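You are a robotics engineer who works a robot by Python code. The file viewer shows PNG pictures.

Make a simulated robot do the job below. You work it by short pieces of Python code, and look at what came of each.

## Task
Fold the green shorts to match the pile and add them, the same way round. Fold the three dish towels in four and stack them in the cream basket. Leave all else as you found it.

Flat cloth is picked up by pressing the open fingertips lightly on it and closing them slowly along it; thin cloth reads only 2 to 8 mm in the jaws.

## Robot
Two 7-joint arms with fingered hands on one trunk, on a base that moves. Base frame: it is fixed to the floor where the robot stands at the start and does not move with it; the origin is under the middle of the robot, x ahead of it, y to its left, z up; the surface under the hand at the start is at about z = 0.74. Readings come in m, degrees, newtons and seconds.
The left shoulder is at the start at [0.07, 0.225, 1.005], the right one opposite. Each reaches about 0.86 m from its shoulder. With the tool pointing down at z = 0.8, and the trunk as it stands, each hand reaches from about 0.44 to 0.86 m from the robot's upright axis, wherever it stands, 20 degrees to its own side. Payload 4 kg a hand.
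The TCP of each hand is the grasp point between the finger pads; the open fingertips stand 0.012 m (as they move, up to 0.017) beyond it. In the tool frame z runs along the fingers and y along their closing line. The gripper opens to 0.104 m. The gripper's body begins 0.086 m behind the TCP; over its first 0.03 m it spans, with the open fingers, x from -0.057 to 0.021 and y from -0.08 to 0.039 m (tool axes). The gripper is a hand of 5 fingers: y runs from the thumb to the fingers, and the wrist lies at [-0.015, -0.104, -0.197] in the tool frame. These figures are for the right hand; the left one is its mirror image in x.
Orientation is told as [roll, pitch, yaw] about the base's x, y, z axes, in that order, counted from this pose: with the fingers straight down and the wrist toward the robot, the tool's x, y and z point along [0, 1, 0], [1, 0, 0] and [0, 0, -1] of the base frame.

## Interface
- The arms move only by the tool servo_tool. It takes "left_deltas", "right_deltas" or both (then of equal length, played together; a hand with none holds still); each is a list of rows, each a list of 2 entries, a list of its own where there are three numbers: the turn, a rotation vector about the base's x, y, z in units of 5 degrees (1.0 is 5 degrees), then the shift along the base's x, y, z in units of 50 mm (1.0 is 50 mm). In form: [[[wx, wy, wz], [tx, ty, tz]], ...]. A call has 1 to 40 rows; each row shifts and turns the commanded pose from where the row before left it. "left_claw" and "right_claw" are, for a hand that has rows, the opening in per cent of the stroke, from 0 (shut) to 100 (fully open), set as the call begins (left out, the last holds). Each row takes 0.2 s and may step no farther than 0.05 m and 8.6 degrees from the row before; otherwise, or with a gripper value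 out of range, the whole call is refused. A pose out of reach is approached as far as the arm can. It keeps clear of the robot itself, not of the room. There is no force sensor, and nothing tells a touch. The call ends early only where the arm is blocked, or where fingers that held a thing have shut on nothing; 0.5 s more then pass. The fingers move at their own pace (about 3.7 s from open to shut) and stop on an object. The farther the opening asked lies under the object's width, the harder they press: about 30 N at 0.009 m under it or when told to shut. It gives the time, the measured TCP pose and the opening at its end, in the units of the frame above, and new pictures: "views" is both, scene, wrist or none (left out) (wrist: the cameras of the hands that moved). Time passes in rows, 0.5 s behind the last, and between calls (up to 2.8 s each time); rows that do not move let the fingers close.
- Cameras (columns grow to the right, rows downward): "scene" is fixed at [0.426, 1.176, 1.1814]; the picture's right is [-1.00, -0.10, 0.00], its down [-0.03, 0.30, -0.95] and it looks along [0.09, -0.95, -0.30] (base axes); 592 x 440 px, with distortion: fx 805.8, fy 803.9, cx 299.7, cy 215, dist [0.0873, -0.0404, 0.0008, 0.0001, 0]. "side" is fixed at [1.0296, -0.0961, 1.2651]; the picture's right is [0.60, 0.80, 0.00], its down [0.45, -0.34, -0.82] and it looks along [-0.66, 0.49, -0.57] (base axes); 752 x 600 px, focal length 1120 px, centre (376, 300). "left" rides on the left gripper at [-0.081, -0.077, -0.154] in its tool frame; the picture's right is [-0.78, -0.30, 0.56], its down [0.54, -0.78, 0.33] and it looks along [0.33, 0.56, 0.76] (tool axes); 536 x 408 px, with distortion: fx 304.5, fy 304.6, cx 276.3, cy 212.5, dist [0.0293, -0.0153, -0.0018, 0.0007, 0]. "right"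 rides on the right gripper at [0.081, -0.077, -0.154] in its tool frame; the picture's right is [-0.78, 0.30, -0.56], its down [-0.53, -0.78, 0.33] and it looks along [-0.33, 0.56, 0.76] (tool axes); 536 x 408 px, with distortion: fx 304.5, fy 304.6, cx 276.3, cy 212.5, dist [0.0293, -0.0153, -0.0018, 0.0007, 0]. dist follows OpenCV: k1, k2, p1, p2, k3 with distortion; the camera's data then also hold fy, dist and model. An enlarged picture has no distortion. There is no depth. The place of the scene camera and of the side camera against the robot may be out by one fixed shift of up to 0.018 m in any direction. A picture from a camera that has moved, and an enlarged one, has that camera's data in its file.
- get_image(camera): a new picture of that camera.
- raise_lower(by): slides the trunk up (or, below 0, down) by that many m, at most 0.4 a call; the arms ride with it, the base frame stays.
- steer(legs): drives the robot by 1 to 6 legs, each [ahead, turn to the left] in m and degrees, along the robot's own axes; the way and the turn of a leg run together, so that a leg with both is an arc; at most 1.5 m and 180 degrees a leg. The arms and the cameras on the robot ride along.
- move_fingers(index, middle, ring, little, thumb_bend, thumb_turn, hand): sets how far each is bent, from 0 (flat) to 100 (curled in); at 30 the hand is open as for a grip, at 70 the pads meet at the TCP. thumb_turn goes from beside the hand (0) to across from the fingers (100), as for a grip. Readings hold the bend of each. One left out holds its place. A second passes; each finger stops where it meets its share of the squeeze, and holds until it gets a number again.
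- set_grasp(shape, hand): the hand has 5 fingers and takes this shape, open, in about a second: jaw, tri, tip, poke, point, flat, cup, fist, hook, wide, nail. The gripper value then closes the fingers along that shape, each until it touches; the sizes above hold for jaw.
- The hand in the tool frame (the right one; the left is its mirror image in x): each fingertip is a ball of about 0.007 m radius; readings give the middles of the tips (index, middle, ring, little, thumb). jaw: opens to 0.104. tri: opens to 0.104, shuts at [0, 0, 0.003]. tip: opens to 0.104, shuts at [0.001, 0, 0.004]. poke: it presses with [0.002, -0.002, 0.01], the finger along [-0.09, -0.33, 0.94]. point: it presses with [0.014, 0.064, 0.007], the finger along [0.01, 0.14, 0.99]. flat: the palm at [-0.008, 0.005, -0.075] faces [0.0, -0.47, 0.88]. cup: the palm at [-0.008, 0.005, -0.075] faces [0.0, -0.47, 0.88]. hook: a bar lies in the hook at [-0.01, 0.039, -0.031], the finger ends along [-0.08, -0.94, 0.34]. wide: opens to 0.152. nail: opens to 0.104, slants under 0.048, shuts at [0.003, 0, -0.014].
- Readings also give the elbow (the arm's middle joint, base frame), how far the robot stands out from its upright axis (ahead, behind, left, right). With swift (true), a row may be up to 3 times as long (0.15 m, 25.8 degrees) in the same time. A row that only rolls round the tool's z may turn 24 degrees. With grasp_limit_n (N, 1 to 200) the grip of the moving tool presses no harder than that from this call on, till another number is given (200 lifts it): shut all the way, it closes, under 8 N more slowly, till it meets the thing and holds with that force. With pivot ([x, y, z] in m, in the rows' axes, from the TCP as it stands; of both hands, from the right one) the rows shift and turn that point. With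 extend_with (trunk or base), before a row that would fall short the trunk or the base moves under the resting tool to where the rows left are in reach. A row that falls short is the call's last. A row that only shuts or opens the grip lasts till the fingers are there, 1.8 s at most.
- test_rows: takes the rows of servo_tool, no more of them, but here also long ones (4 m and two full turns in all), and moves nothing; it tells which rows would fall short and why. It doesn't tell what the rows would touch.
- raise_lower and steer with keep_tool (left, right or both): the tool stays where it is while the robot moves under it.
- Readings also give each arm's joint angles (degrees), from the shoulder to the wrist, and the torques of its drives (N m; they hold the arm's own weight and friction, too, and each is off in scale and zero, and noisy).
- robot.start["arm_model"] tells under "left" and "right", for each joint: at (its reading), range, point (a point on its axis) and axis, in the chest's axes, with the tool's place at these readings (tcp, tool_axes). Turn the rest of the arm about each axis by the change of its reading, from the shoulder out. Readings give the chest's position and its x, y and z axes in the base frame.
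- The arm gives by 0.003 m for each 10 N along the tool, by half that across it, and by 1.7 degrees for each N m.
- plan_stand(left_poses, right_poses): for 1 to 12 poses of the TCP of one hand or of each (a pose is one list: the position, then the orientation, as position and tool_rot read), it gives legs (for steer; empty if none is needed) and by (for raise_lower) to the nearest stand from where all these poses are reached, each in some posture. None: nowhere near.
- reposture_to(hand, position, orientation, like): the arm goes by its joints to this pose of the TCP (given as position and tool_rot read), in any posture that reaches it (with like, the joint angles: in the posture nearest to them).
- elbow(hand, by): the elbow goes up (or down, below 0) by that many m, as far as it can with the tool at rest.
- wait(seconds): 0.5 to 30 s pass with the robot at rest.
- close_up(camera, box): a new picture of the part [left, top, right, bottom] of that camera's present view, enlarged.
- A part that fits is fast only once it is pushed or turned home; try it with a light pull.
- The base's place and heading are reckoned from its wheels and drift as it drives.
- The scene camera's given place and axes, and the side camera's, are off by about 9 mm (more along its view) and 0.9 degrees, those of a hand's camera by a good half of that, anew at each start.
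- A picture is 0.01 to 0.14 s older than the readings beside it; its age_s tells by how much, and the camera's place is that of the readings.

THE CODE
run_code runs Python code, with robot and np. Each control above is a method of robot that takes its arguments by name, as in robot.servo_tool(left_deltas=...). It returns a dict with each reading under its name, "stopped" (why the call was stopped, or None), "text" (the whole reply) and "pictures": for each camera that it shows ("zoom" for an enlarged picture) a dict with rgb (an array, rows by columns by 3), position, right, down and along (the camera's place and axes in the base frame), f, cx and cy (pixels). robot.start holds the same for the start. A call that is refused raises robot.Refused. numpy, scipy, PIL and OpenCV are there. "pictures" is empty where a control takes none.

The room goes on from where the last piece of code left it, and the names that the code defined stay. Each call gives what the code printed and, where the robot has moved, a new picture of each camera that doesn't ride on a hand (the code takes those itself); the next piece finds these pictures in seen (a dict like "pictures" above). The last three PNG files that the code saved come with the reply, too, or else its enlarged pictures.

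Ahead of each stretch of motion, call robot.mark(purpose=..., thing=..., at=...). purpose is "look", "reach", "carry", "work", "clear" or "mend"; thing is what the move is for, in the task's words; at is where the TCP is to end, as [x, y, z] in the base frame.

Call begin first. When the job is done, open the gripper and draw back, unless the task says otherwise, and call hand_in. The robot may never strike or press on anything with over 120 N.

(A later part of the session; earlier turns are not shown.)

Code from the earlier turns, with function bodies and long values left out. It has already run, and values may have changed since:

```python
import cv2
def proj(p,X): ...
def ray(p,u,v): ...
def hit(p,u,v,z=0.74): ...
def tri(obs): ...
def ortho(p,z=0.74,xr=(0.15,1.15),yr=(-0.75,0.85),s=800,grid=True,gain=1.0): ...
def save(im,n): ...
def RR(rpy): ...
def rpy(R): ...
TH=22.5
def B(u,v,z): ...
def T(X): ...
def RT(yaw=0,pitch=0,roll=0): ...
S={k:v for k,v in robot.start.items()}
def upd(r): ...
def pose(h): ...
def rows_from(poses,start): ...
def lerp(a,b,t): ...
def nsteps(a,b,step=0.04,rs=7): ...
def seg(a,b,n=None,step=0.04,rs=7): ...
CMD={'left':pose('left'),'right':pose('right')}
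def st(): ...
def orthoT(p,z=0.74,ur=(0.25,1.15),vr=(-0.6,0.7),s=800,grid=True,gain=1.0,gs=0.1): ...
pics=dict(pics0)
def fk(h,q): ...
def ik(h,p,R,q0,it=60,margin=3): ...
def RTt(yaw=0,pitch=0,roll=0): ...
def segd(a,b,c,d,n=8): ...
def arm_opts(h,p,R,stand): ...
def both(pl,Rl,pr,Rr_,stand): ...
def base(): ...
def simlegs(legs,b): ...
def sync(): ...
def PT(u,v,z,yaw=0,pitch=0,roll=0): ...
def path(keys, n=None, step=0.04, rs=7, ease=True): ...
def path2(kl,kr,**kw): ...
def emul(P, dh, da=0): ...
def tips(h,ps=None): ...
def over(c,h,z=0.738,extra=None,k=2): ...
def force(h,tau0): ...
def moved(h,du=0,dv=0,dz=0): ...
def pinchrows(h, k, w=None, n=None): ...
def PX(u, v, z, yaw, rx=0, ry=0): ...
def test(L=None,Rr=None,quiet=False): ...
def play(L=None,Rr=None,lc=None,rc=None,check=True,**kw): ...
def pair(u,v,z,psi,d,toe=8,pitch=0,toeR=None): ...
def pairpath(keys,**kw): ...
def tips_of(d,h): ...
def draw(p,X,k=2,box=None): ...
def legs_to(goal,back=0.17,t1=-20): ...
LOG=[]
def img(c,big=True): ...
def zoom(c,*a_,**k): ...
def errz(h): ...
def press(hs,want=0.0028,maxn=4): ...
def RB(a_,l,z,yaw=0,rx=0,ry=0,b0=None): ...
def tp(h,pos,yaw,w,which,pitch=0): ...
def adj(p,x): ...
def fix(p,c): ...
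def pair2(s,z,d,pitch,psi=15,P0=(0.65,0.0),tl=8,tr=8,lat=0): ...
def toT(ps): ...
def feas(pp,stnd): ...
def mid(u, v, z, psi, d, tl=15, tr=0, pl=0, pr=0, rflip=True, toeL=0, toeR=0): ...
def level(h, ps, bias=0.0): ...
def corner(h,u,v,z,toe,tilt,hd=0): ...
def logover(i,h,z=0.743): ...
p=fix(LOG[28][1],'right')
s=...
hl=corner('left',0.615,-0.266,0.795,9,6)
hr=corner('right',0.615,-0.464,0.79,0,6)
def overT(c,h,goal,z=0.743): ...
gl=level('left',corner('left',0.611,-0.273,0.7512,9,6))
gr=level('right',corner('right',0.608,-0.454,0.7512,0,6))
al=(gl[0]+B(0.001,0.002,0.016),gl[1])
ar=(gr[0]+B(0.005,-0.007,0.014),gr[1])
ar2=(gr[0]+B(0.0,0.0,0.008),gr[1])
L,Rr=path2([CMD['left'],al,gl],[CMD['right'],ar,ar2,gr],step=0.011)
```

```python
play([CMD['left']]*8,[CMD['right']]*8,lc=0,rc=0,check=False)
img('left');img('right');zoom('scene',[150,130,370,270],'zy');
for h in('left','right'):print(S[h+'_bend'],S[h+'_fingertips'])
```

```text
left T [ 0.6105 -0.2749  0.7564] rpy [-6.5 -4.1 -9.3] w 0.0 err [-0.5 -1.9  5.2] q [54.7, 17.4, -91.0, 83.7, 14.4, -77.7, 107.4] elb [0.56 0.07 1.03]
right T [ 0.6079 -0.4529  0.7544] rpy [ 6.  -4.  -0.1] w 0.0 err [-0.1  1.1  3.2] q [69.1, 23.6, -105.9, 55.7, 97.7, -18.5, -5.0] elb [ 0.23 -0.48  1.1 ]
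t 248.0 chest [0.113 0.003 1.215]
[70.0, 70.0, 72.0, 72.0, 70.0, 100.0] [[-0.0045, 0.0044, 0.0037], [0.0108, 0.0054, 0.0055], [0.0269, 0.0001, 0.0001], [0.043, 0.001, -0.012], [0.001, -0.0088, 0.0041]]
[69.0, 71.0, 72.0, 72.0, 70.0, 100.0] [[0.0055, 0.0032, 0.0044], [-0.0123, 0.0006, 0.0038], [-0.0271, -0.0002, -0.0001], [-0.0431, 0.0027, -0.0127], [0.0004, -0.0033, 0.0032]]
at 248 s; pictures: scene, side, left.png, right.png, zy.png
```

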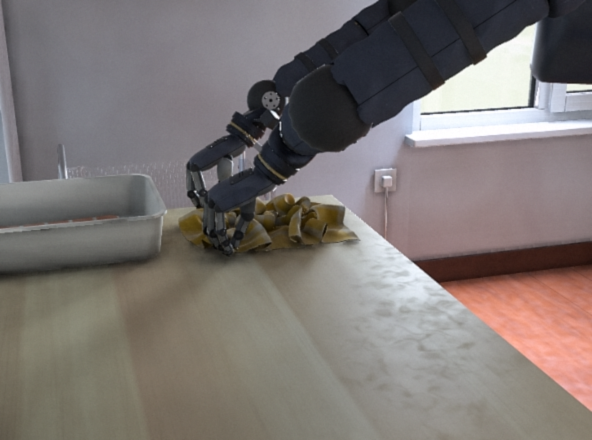

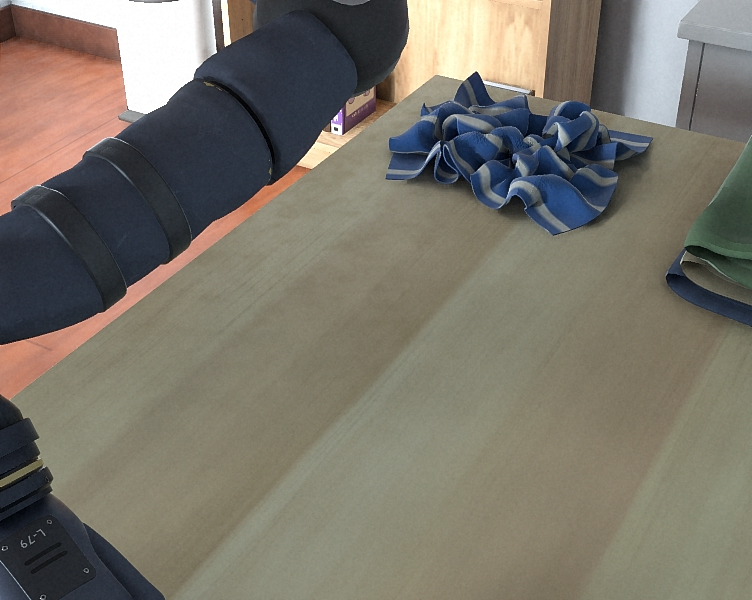

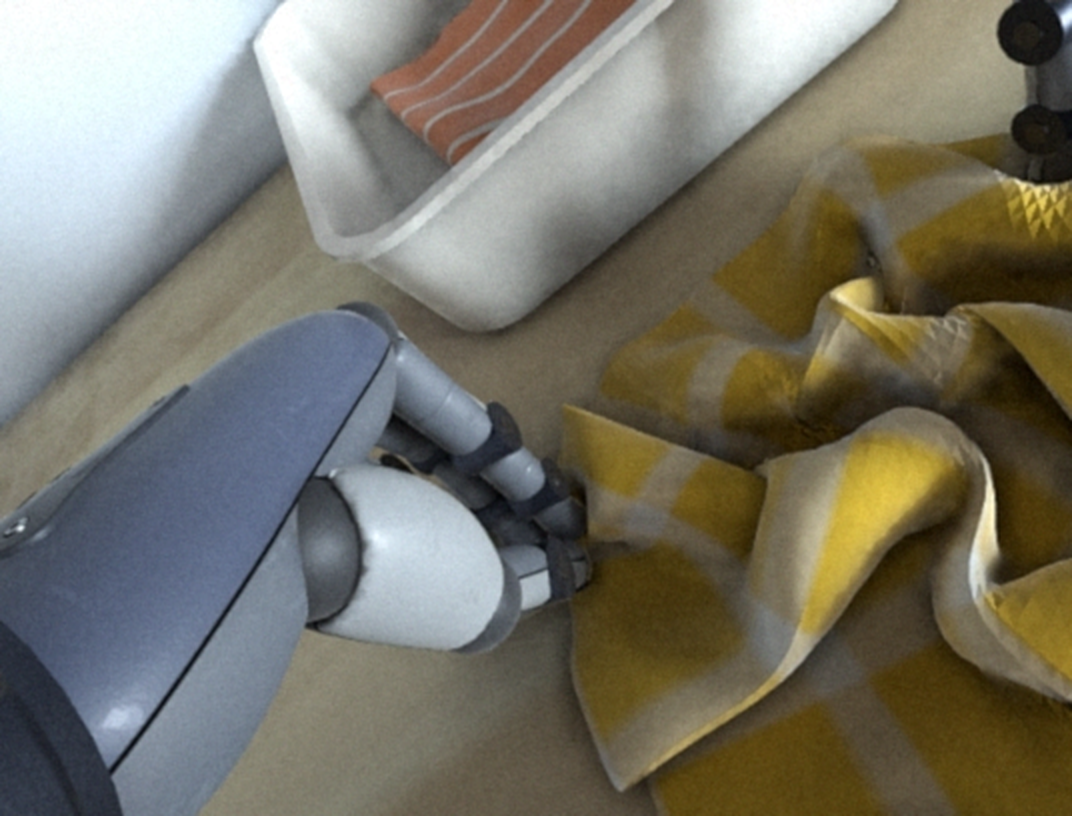

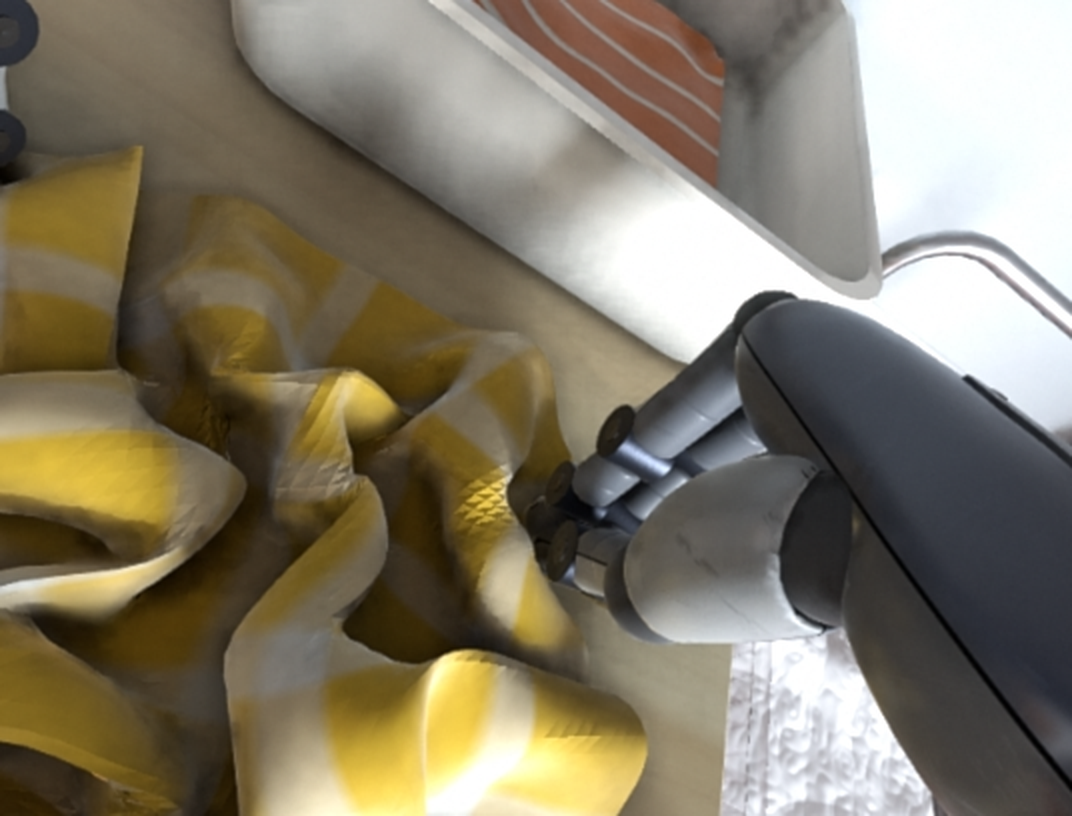

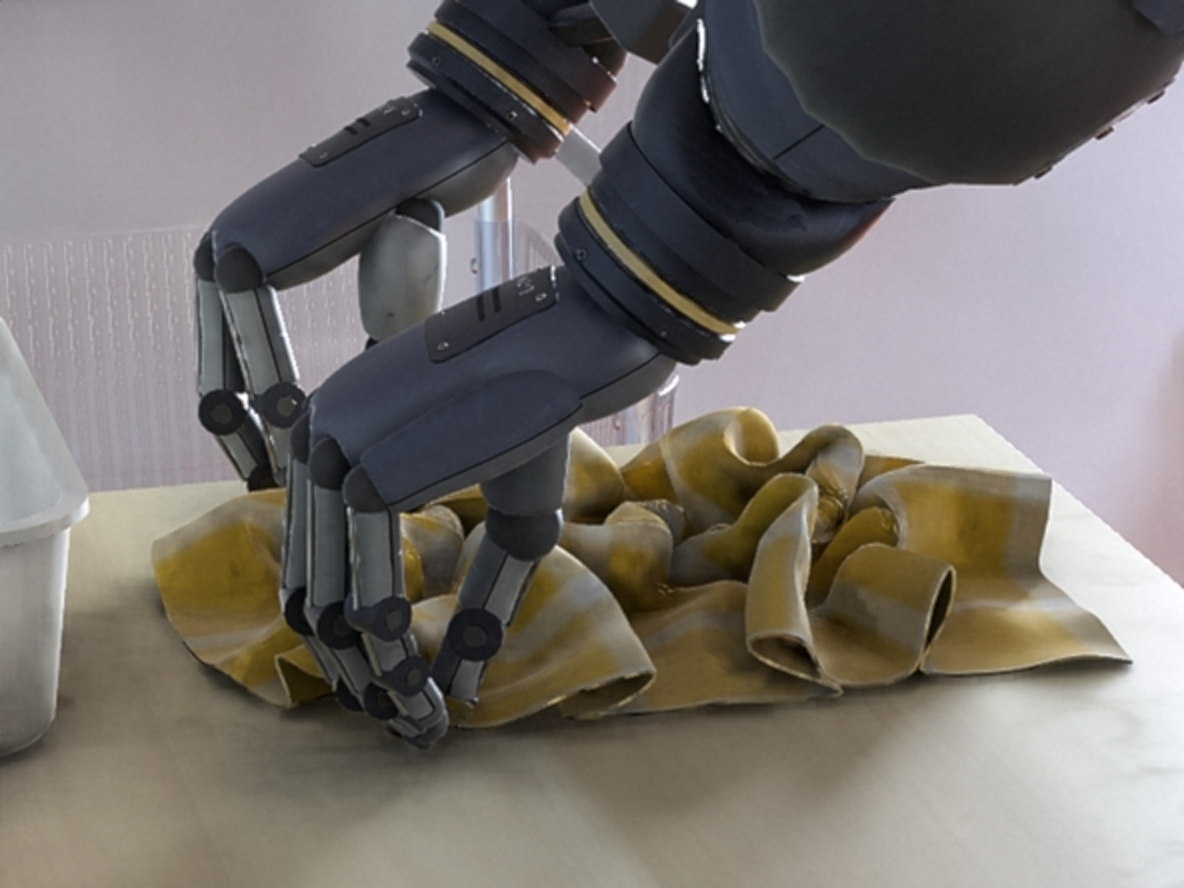

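```python
robot.mark(purpose="carry",thing="yellow dish towel",at=[float(x) for x in B(0.61,-0.24,0.87)])
kl=[CMD['left'],moved('left',0,0.001,0.018),corner('left',0.605,-0.235,0.865,9,3)]
kr=[CMD['right'],moved('right',0,0,0.018),corner('right',0.605,-0.452,0.865,12,3)]
L,Rr=path2(kl,kr,step=0.014)
play(L,Rr)
img('left');img('right');zoom('scene',[130,100,370,280],'zy');
```

```text
left T [ 0.6052 -0.2352  0.8653] rpy [-3.1  0.  -9. ] w 0.0 err [ 0.2 -0.2  0.3] q [63.3, 25.7, -85.4, 102.7, 28.2, -92.7, 101.7] elb [0.59 0.1  1.08]
right T [ 0.6047 -0.4519  0.8649] rpy [ 3.1  0.  11.8] w 0.0 err [-0.3  0.1 -0.1] q [81.4, 28.8, -104.1, 66.7, 101.5, -34.1, -12.9] elb [ 0.22 -0.5   1.17]
t 250.4 chest [0.114 0.002 1.215]
at 251 s; pictures: scene, side, left.png, right.png, zy.png
```

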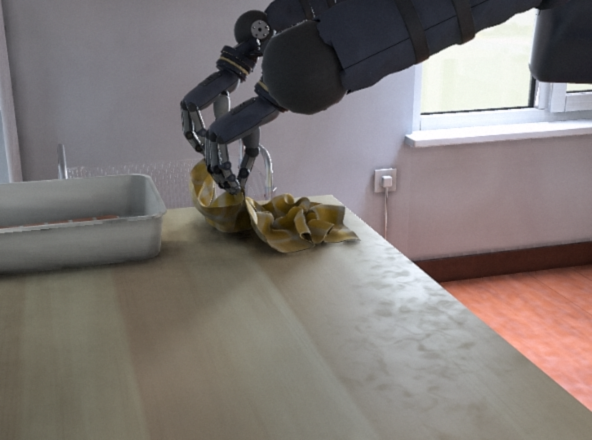

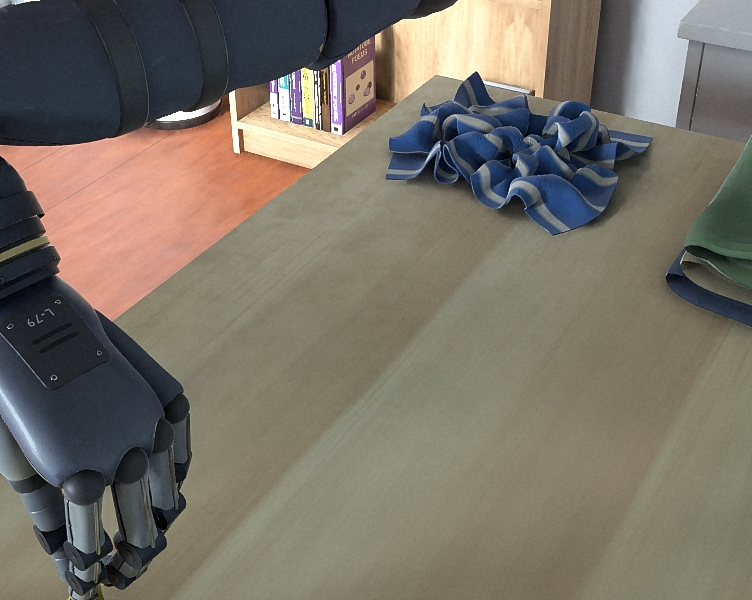

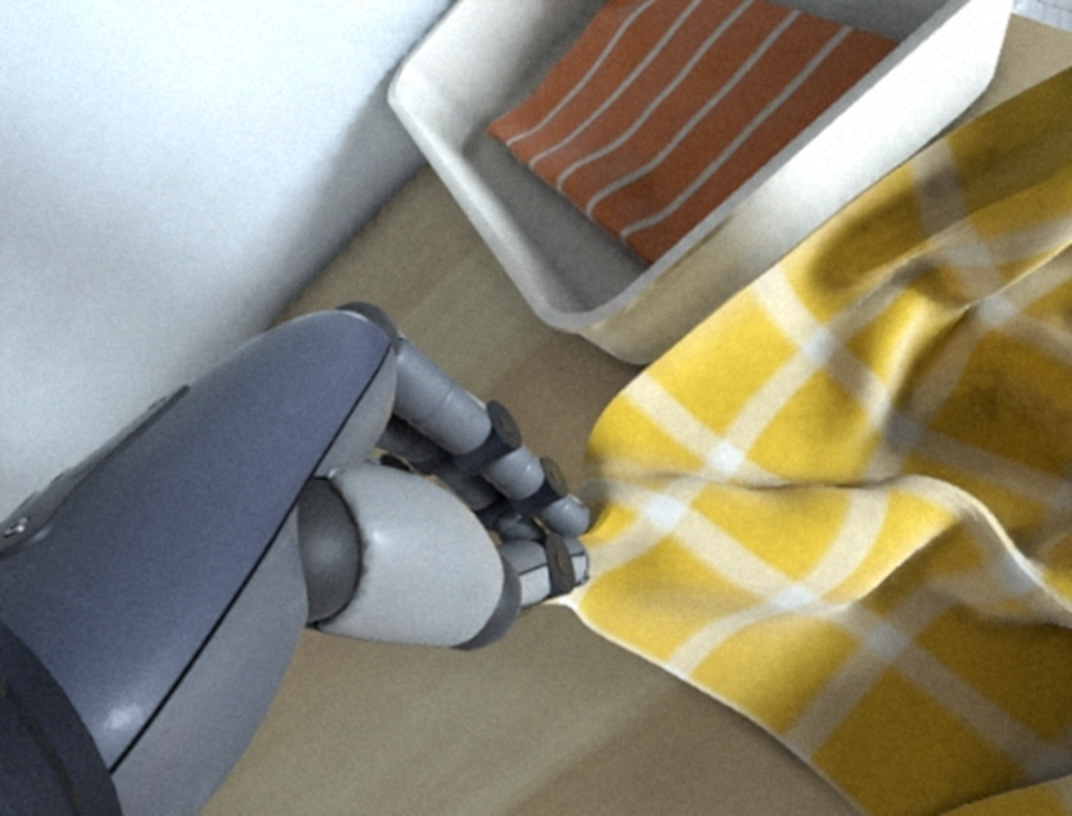

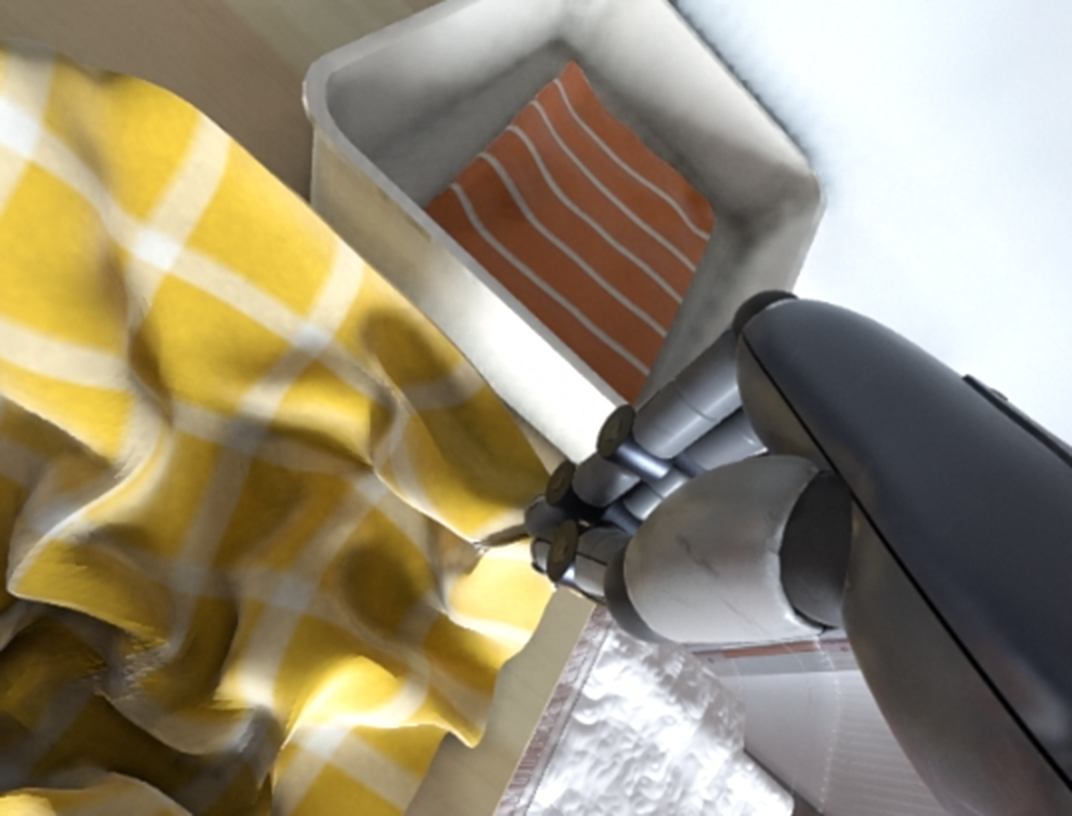

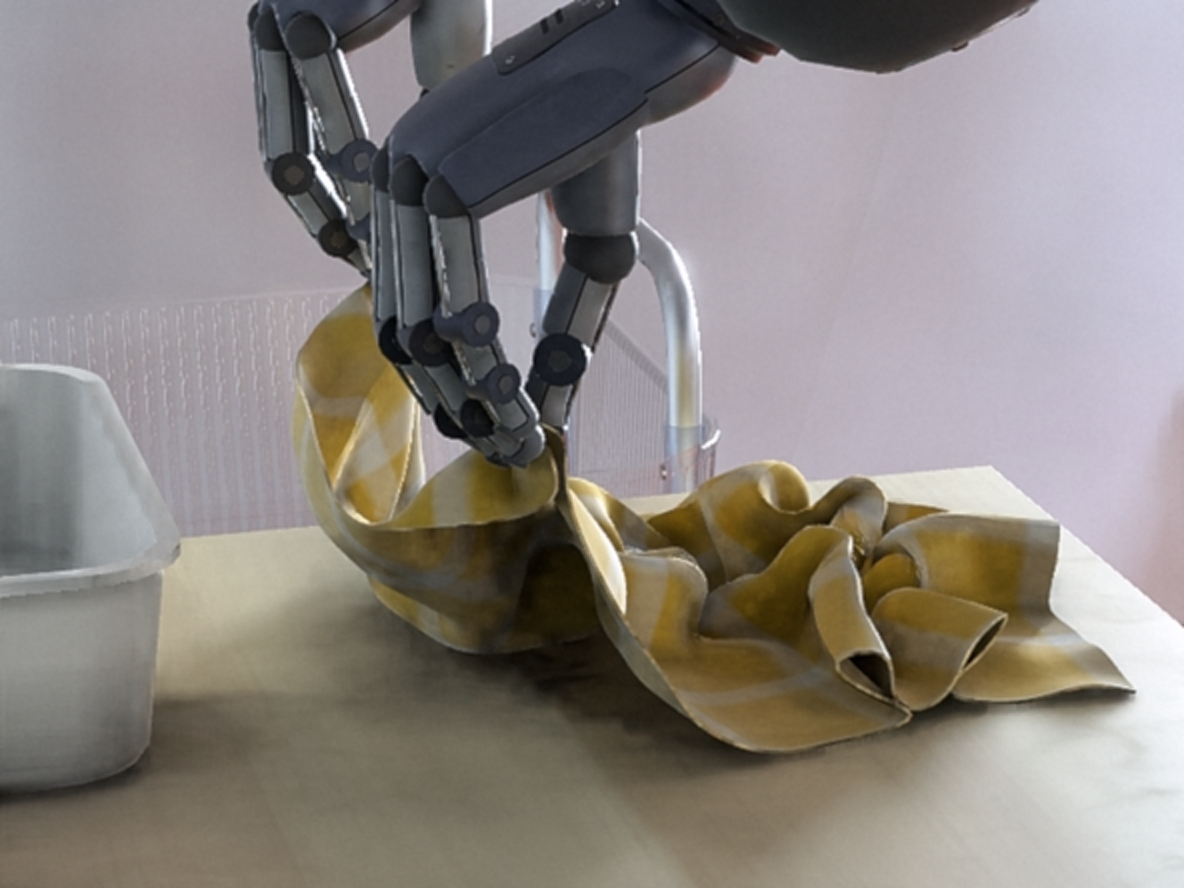

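```python
def pairB(a,l,z,d,pitch,dpsi=0,tl=10,tr=18):
    u,v,h=base();c,s=np.cos(np.radians(h)),np.sin(np.radians(h))
    return pair(u+a*c-l*s,v+a*s+l*c,z,h+dpsi,d,tl,pitch,tr)
ks=[pairB(0.59,0.0,0.98,0.245,12,28),pairB(0.59,0.02,1.13,0.258,28,22),pairB(0.61,0.04,1.285,0.26,45,15)]
for kk in ks: print(T(kk[0][0]).round(3),T(kk[1][0]).round(3))
L,Rr=pairpath(ks,step=0.032);print(len(L))
if test(L,Rr):
    robot.mark(purpose="carry",thing="yellow dish towel",at=[float(x) for x in ks[-1][0][0]])
    play(L,Rr)
    img('scene');img('left');img('right')
```

```text
[ 0.616 -0.202  0.98 ] [ 0.592 -0.446  0.98 ]
[ 0.641 -0.181  1.13 ] [ 0.589 -0.434  1.13 ]
[ 0.684 -0.179  1.285] [ 0.601 -0.425  1.285]
16
every row is in reach
left T [ 0.6842 -0.1793  1.285 ] rpy [  9.8 -44.  -32.7] w 0.0 err [-0.1 -0.6  0. ] q [101.1, 43.3, -73.9, 124.3, 28.0, -95.6, 69.0] elb [0.62 0.19 1.27]
right T [ 0.6004 -0.4243  1.2843] rpy [-17.4 -42.2   6.3] w 0.0 err [-0.9  0.8 -0.7] q [110.3, 45.9, -90.0, 107.6, 43.7, -41.5, 51.3] elb [ 0.12 -0.54  1.3 ]
t 254.6 chest [0.115 0.002 1.215]
at 256 s; pictures: scene, side, scene.png, left.png, right.png
```

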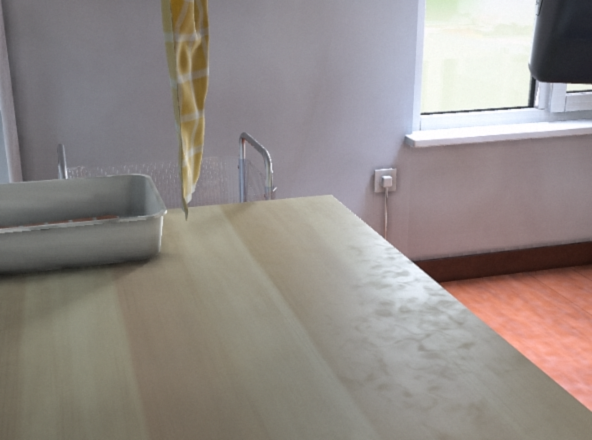

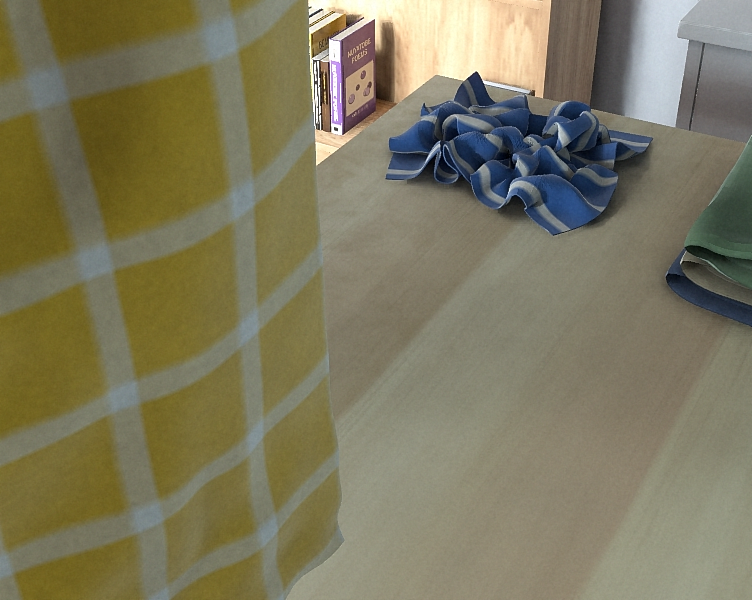

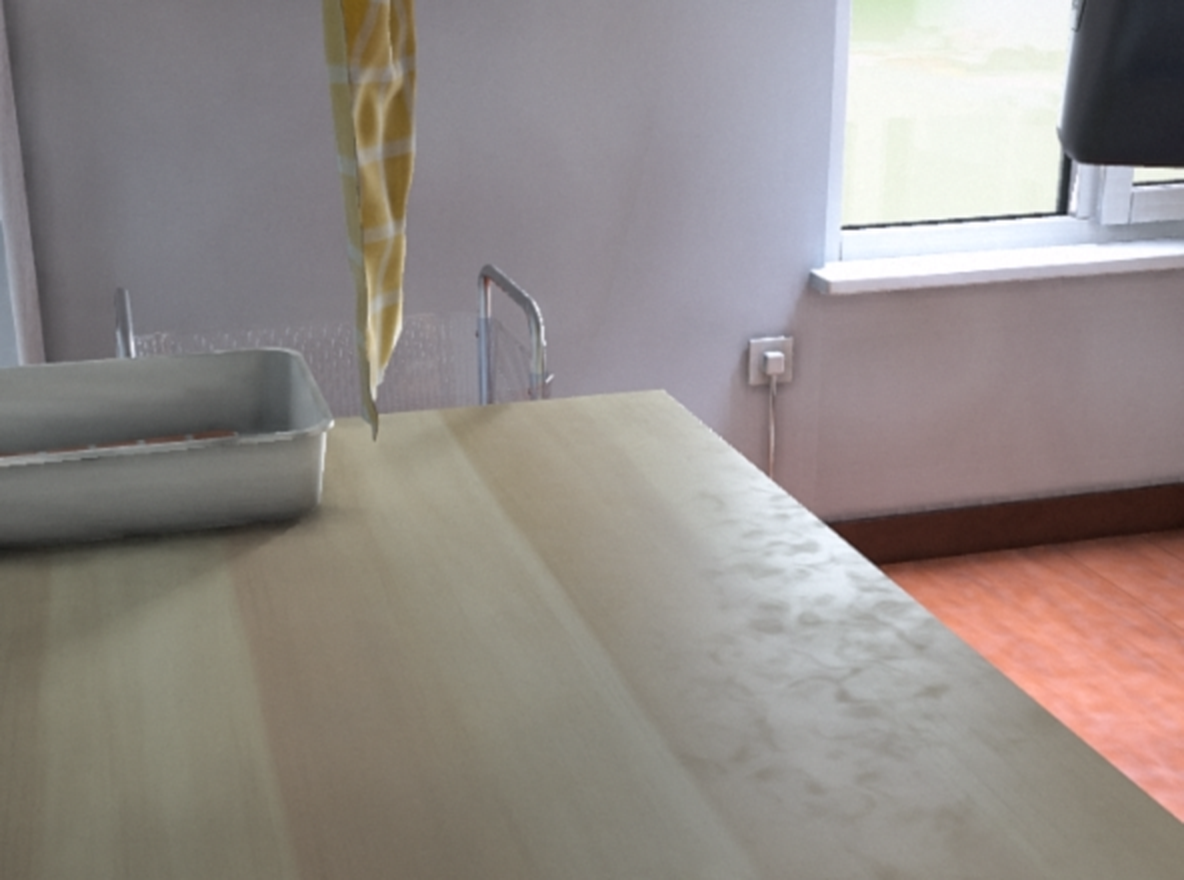

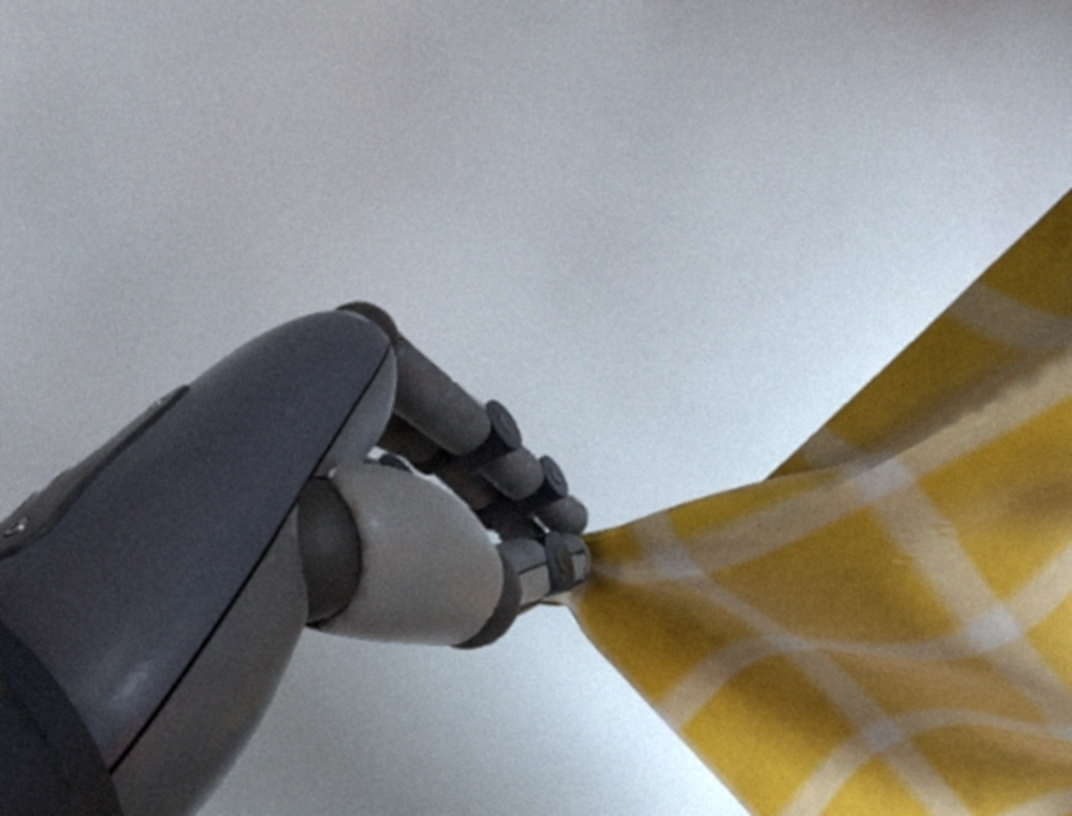

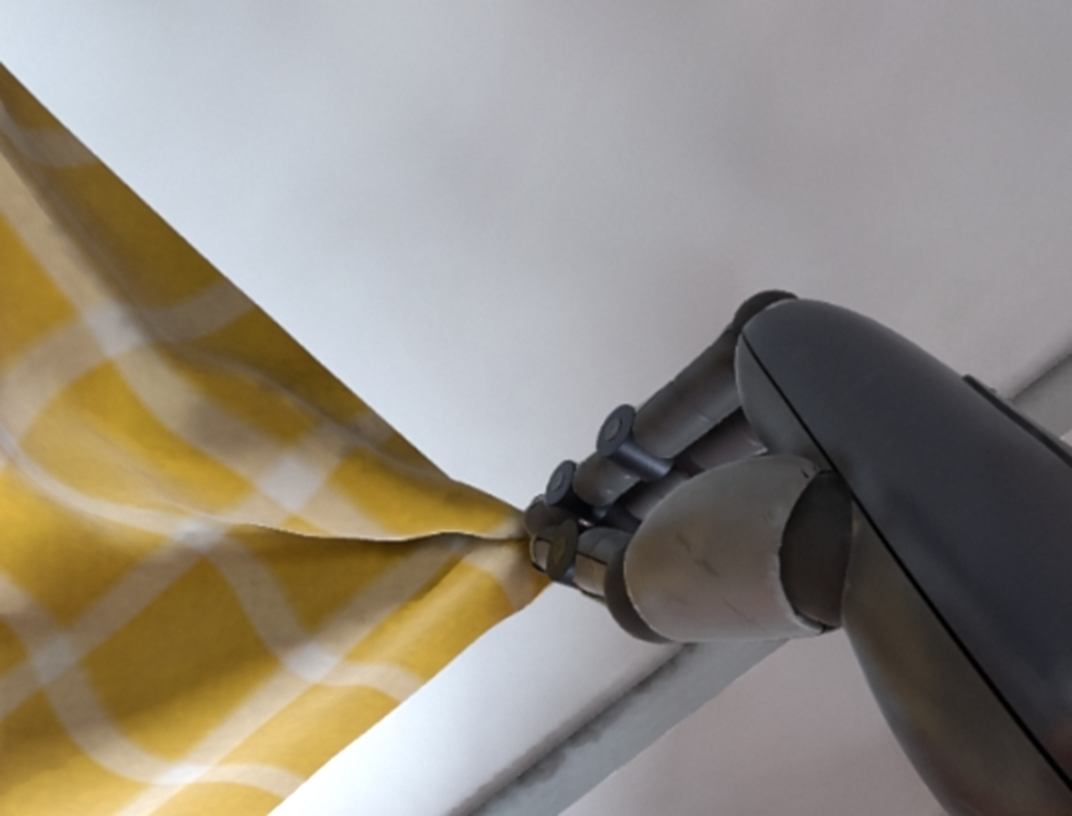

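```python
robot.mark(purpose="carry",thing="yellow dish towel",at=[float(x) for x in B(0.69,0.17,1.285)])
r=upd(robot.steer(legs=[[0,33.6]]));print(r['stopped']);sync();st();print(base())
img('scene');img('side');img('right');img('left')
save(np.hstack([pics['left']['rgb'],pics['right']['rgb']]),'lr')
img('scene');img('side');
```

```text
None
left T [0.6917 0.1595 1.285 ] rpy [  9.8 -44.    0.2] w 0.0 err [0. 0. 0.] q [101.1, 43.3, -73.8, 124.3, 27.9, -95.5, 68.9] elb [0.44 0.44 1.27]
right T [ 0.7553 -0.0915  1.2841] rpy [-17.4 -42.2  39.3] w 0.0 err [0. 0. 0.] q [110.2, 45.8, -89.9, 107.4, 43.7, -41.4, 51.2] elb [ 0.41 -0.45  1.3 ]
t 258.9 chest [0.115 0.002 1.215]
(np.float64(0.11256127604933108), np.float64(0.00024317513500588884), -1.0)
at 261 s; pictures: scene, side, lr.png, scene.png, side.png
```

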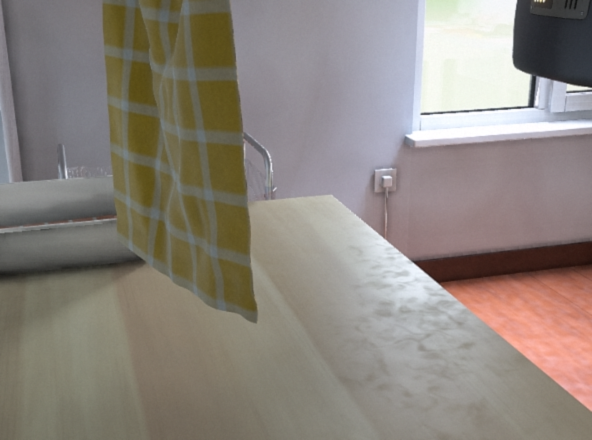

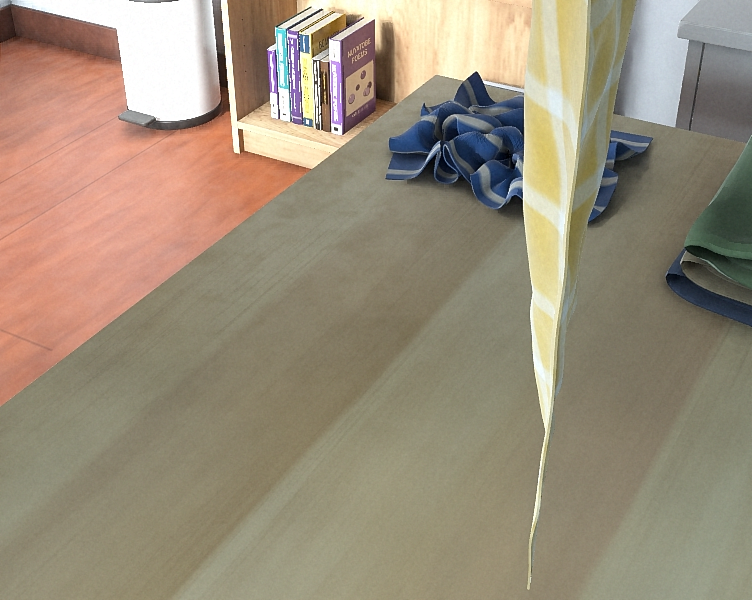

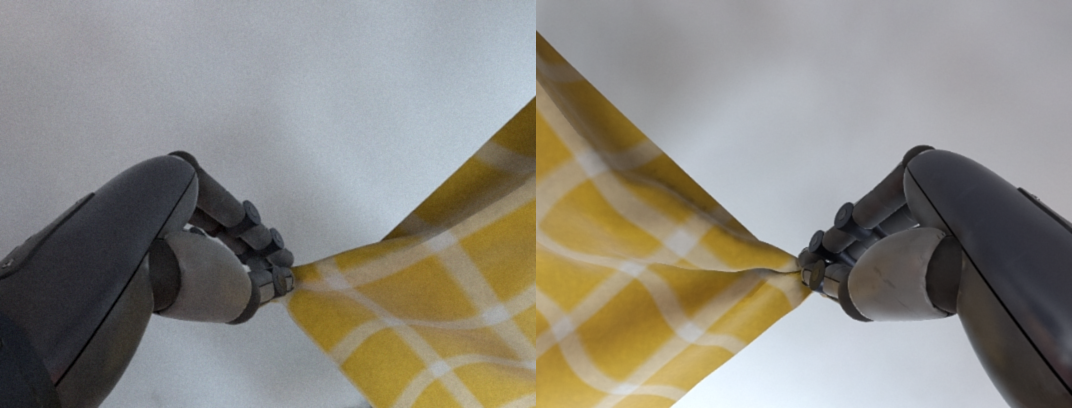

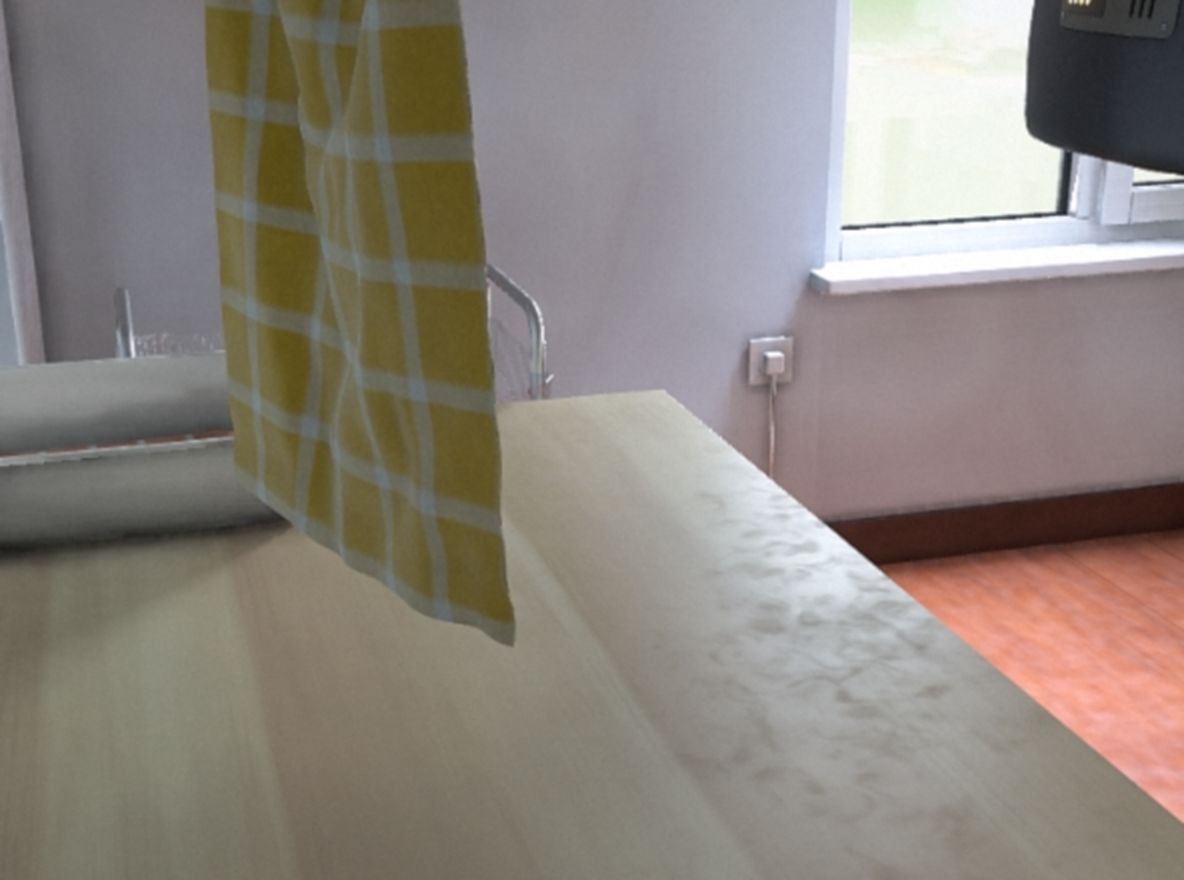

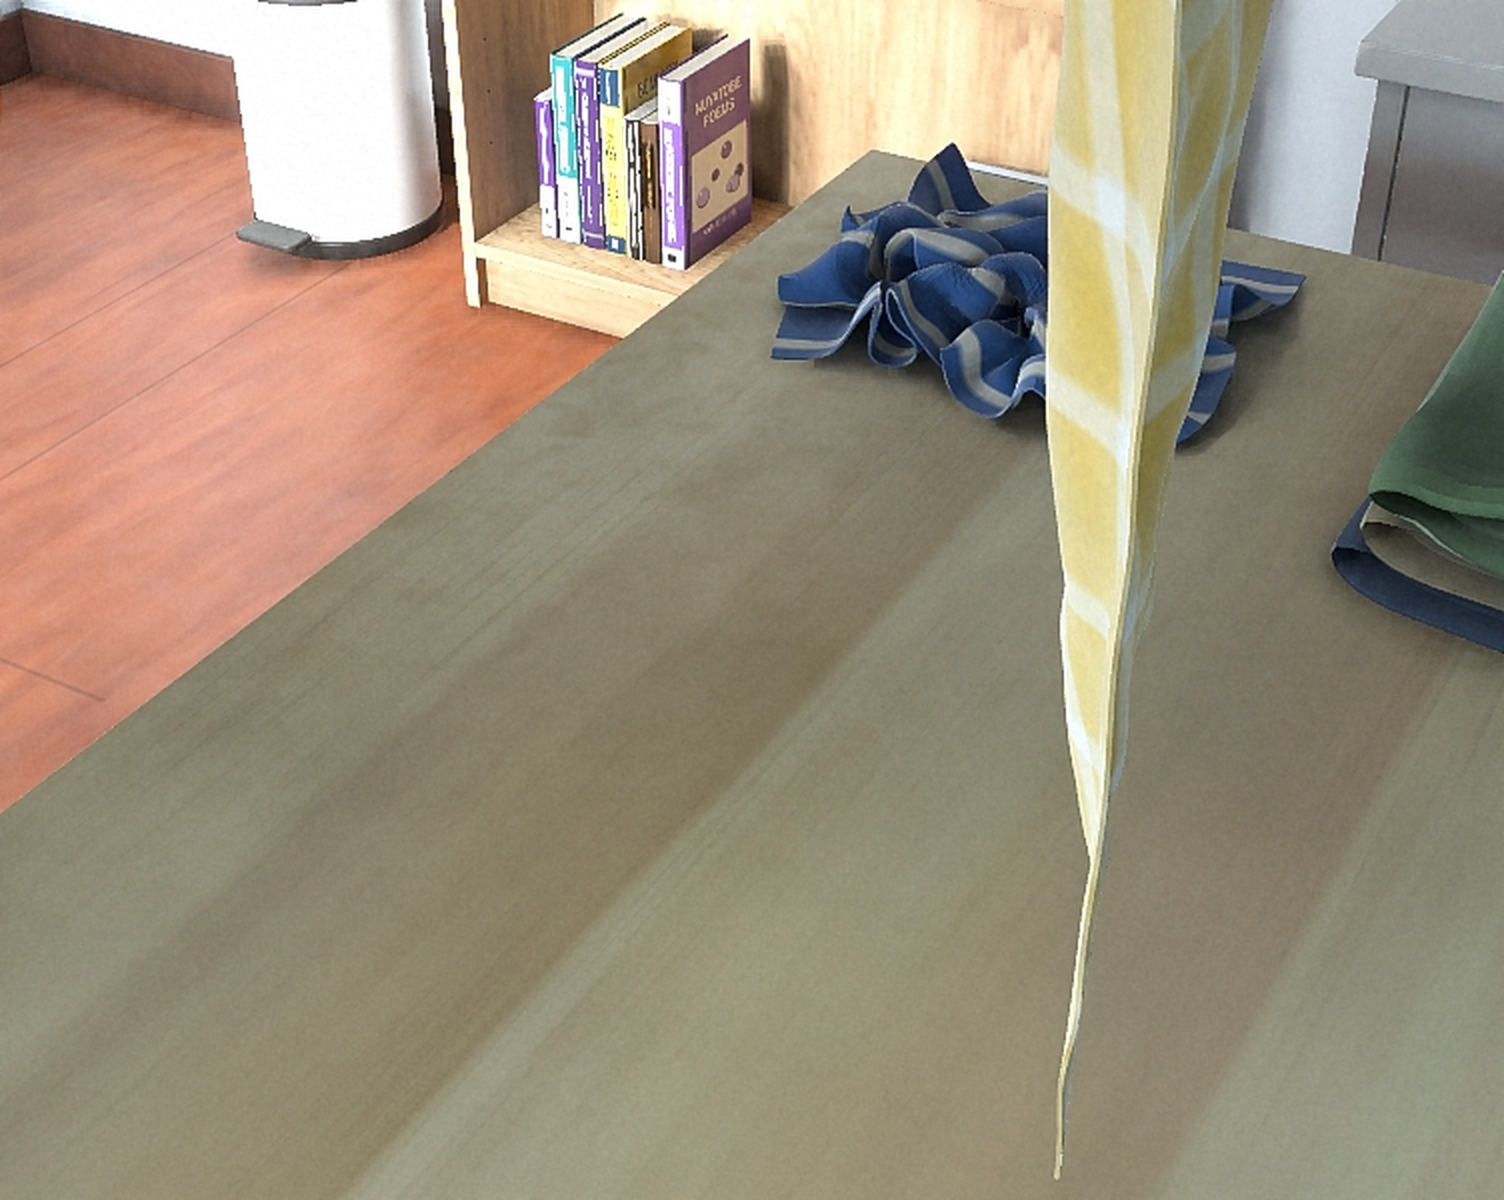

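```python
XR,e=tri([(pics['side'],1058/2,1178/2),(pics['scene'],236/2,478/2)]);print(T(XR),e)
# left lower corner: intersect the scene ray with the hang plane
pl,pr=pose('left')[0],pose('right')[0]
nrm=np.cross(pl-pr,[0,0,1.]);nrm/=np.linalg.norm(nrm)
p=pics['scene'];a=hit(p,513/2,645/2,0.8);o=np.array(p['position']);d=a-o
for off in (0,0.01,0.02):
    t=((XR-o)@nrm+off*0)/(d@nrm);XL=o+t*d
print(T(XL),np.linalg.norm(XL-XR),(XR-pr)@nrm)
print('sep',np.linalg.norm(pl-pr))
```

```text
[ 0.78578283 -0.11552007  0.83782571] [0.0, 0.0]
[0.6905829  0.26041402 0.87730781] 0.3898054670593161 0.023674354111253428
sep 0.25896256486218244
at 261 s; pictures: none, as the robot has not moved
```

```python
XL=hit(pics['scene'],513/2,645/2,0.838);print(T(XL),np.linalg.norm(XL-XR))
dY=0.274
def PY(s,z,pit,d=None,lat=0): return pair2(s,z,d or dY,pit,tl=8,tr=16,lat=lat)
ks=[PY(0.17,1.27,47,0.27),PY(0.265,1.235,48)]
ks2=[PY(0.245,1.205,48),PY(0.15,1.145,42),PY(0,1.045,25),PY(-0.10,0.972,10),PY(-0.14,0.93,0)]
L,Rr=pairpath(ks+ks2,step=0.03);print(len(L));test(L,Rr)
```

```text
[0.67204544 0.18053776 0.838     ] 0.31715368399318206
28
every row is in reach
at 261 s; pictures: scene, side
```

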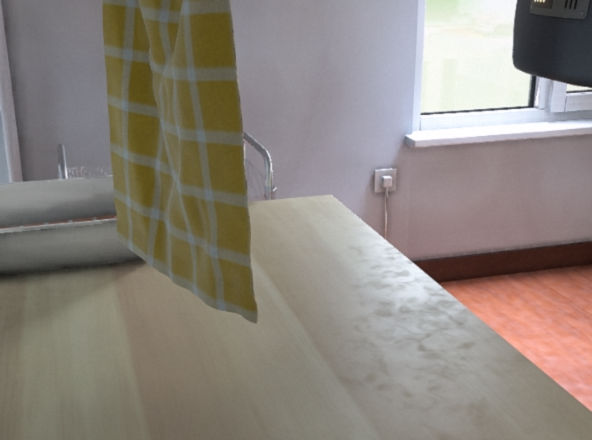

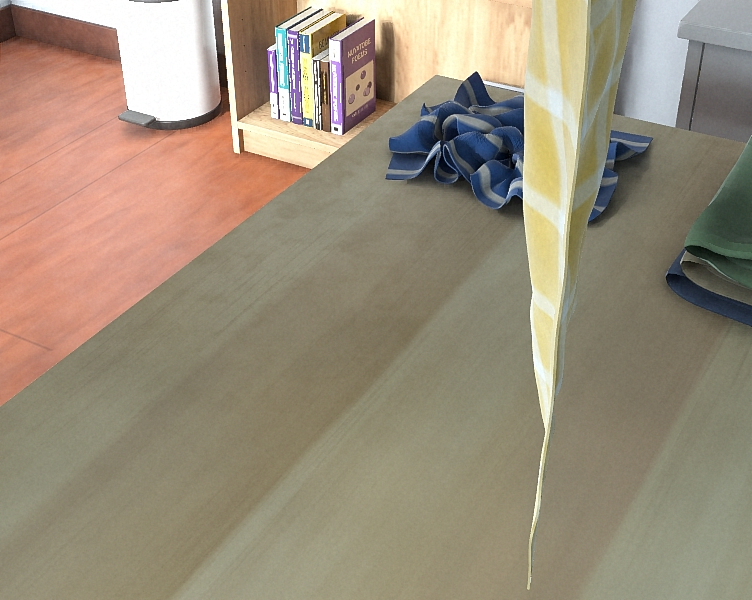

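```python
robot.mark(purpose="work",thing="yellow dish towel",at=[float(x) for x in ks2[-1][0][0]])
L,Rr=pairpath(ks,step=0.025);play(L,Rr)
L,Rr=pairpath(ks2,step=0.027);play(L,Rr)
img('left');img('right');save(np.hstack([pics['left']['rgb'],pics['right']['rgb']]),'lr')
img('side',big=False);img('scene',big=False)
ims=[orthoT(pics[c],0.743,(0.45,1.0),(-0.25,0.35),1100) for c in('side','scene','left','right')]
save(np.vstack([np.hstack(ims[:2]),np.hstack(ims[2:])]),'oy')
```

```text
left T [0.8702 0.2005 1.2355] rpy [  8.7 -47.5   3. ] w 0.0 err [-0.4 -0.5  0.5] q [92.3, 37.7, -79.8, 91.0, 13.0, -66.1, 69.0] elb [0.46 0.41 1.23]
right T [ 0.9405 -0.0642  1.2349] rpy [-16.9 -45.9  38.3] w 0.0 err [-0.9 -0.5 -0.1] q [100.3, 21.9, -94.6, 59.7, 47.2, -15.8, 39.8] elb [ 0.49 -0.33  1.27]
t 264.0 chest [0.115 0.002 1.214]
left T [0.4791 0.0962 0.9304] rpy [0.2 0.  6.9] w 0.0 err [-0.2  0.1  0.4] q [60.2, 35.4, -85.4, 142.9, 27.8, -111.9, 100.7] elb [0.43 0.4  1.08]
right T [ 0.5496 -0.1687  0.9299] rpy [ 0.1 -0.1 30.8] w 0.0 err [-0.6 -0.1 -0.1] q [81.7, 63.7, -99.9, 131.8, 47.5, -52.5, 50.3] elb [ 0.34 -0.51  1.19]
t 269.4 chest [0.115 0.002 1.214]
at 270 s; pictures: scene, side, right.png, lr.png, oy.png
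```

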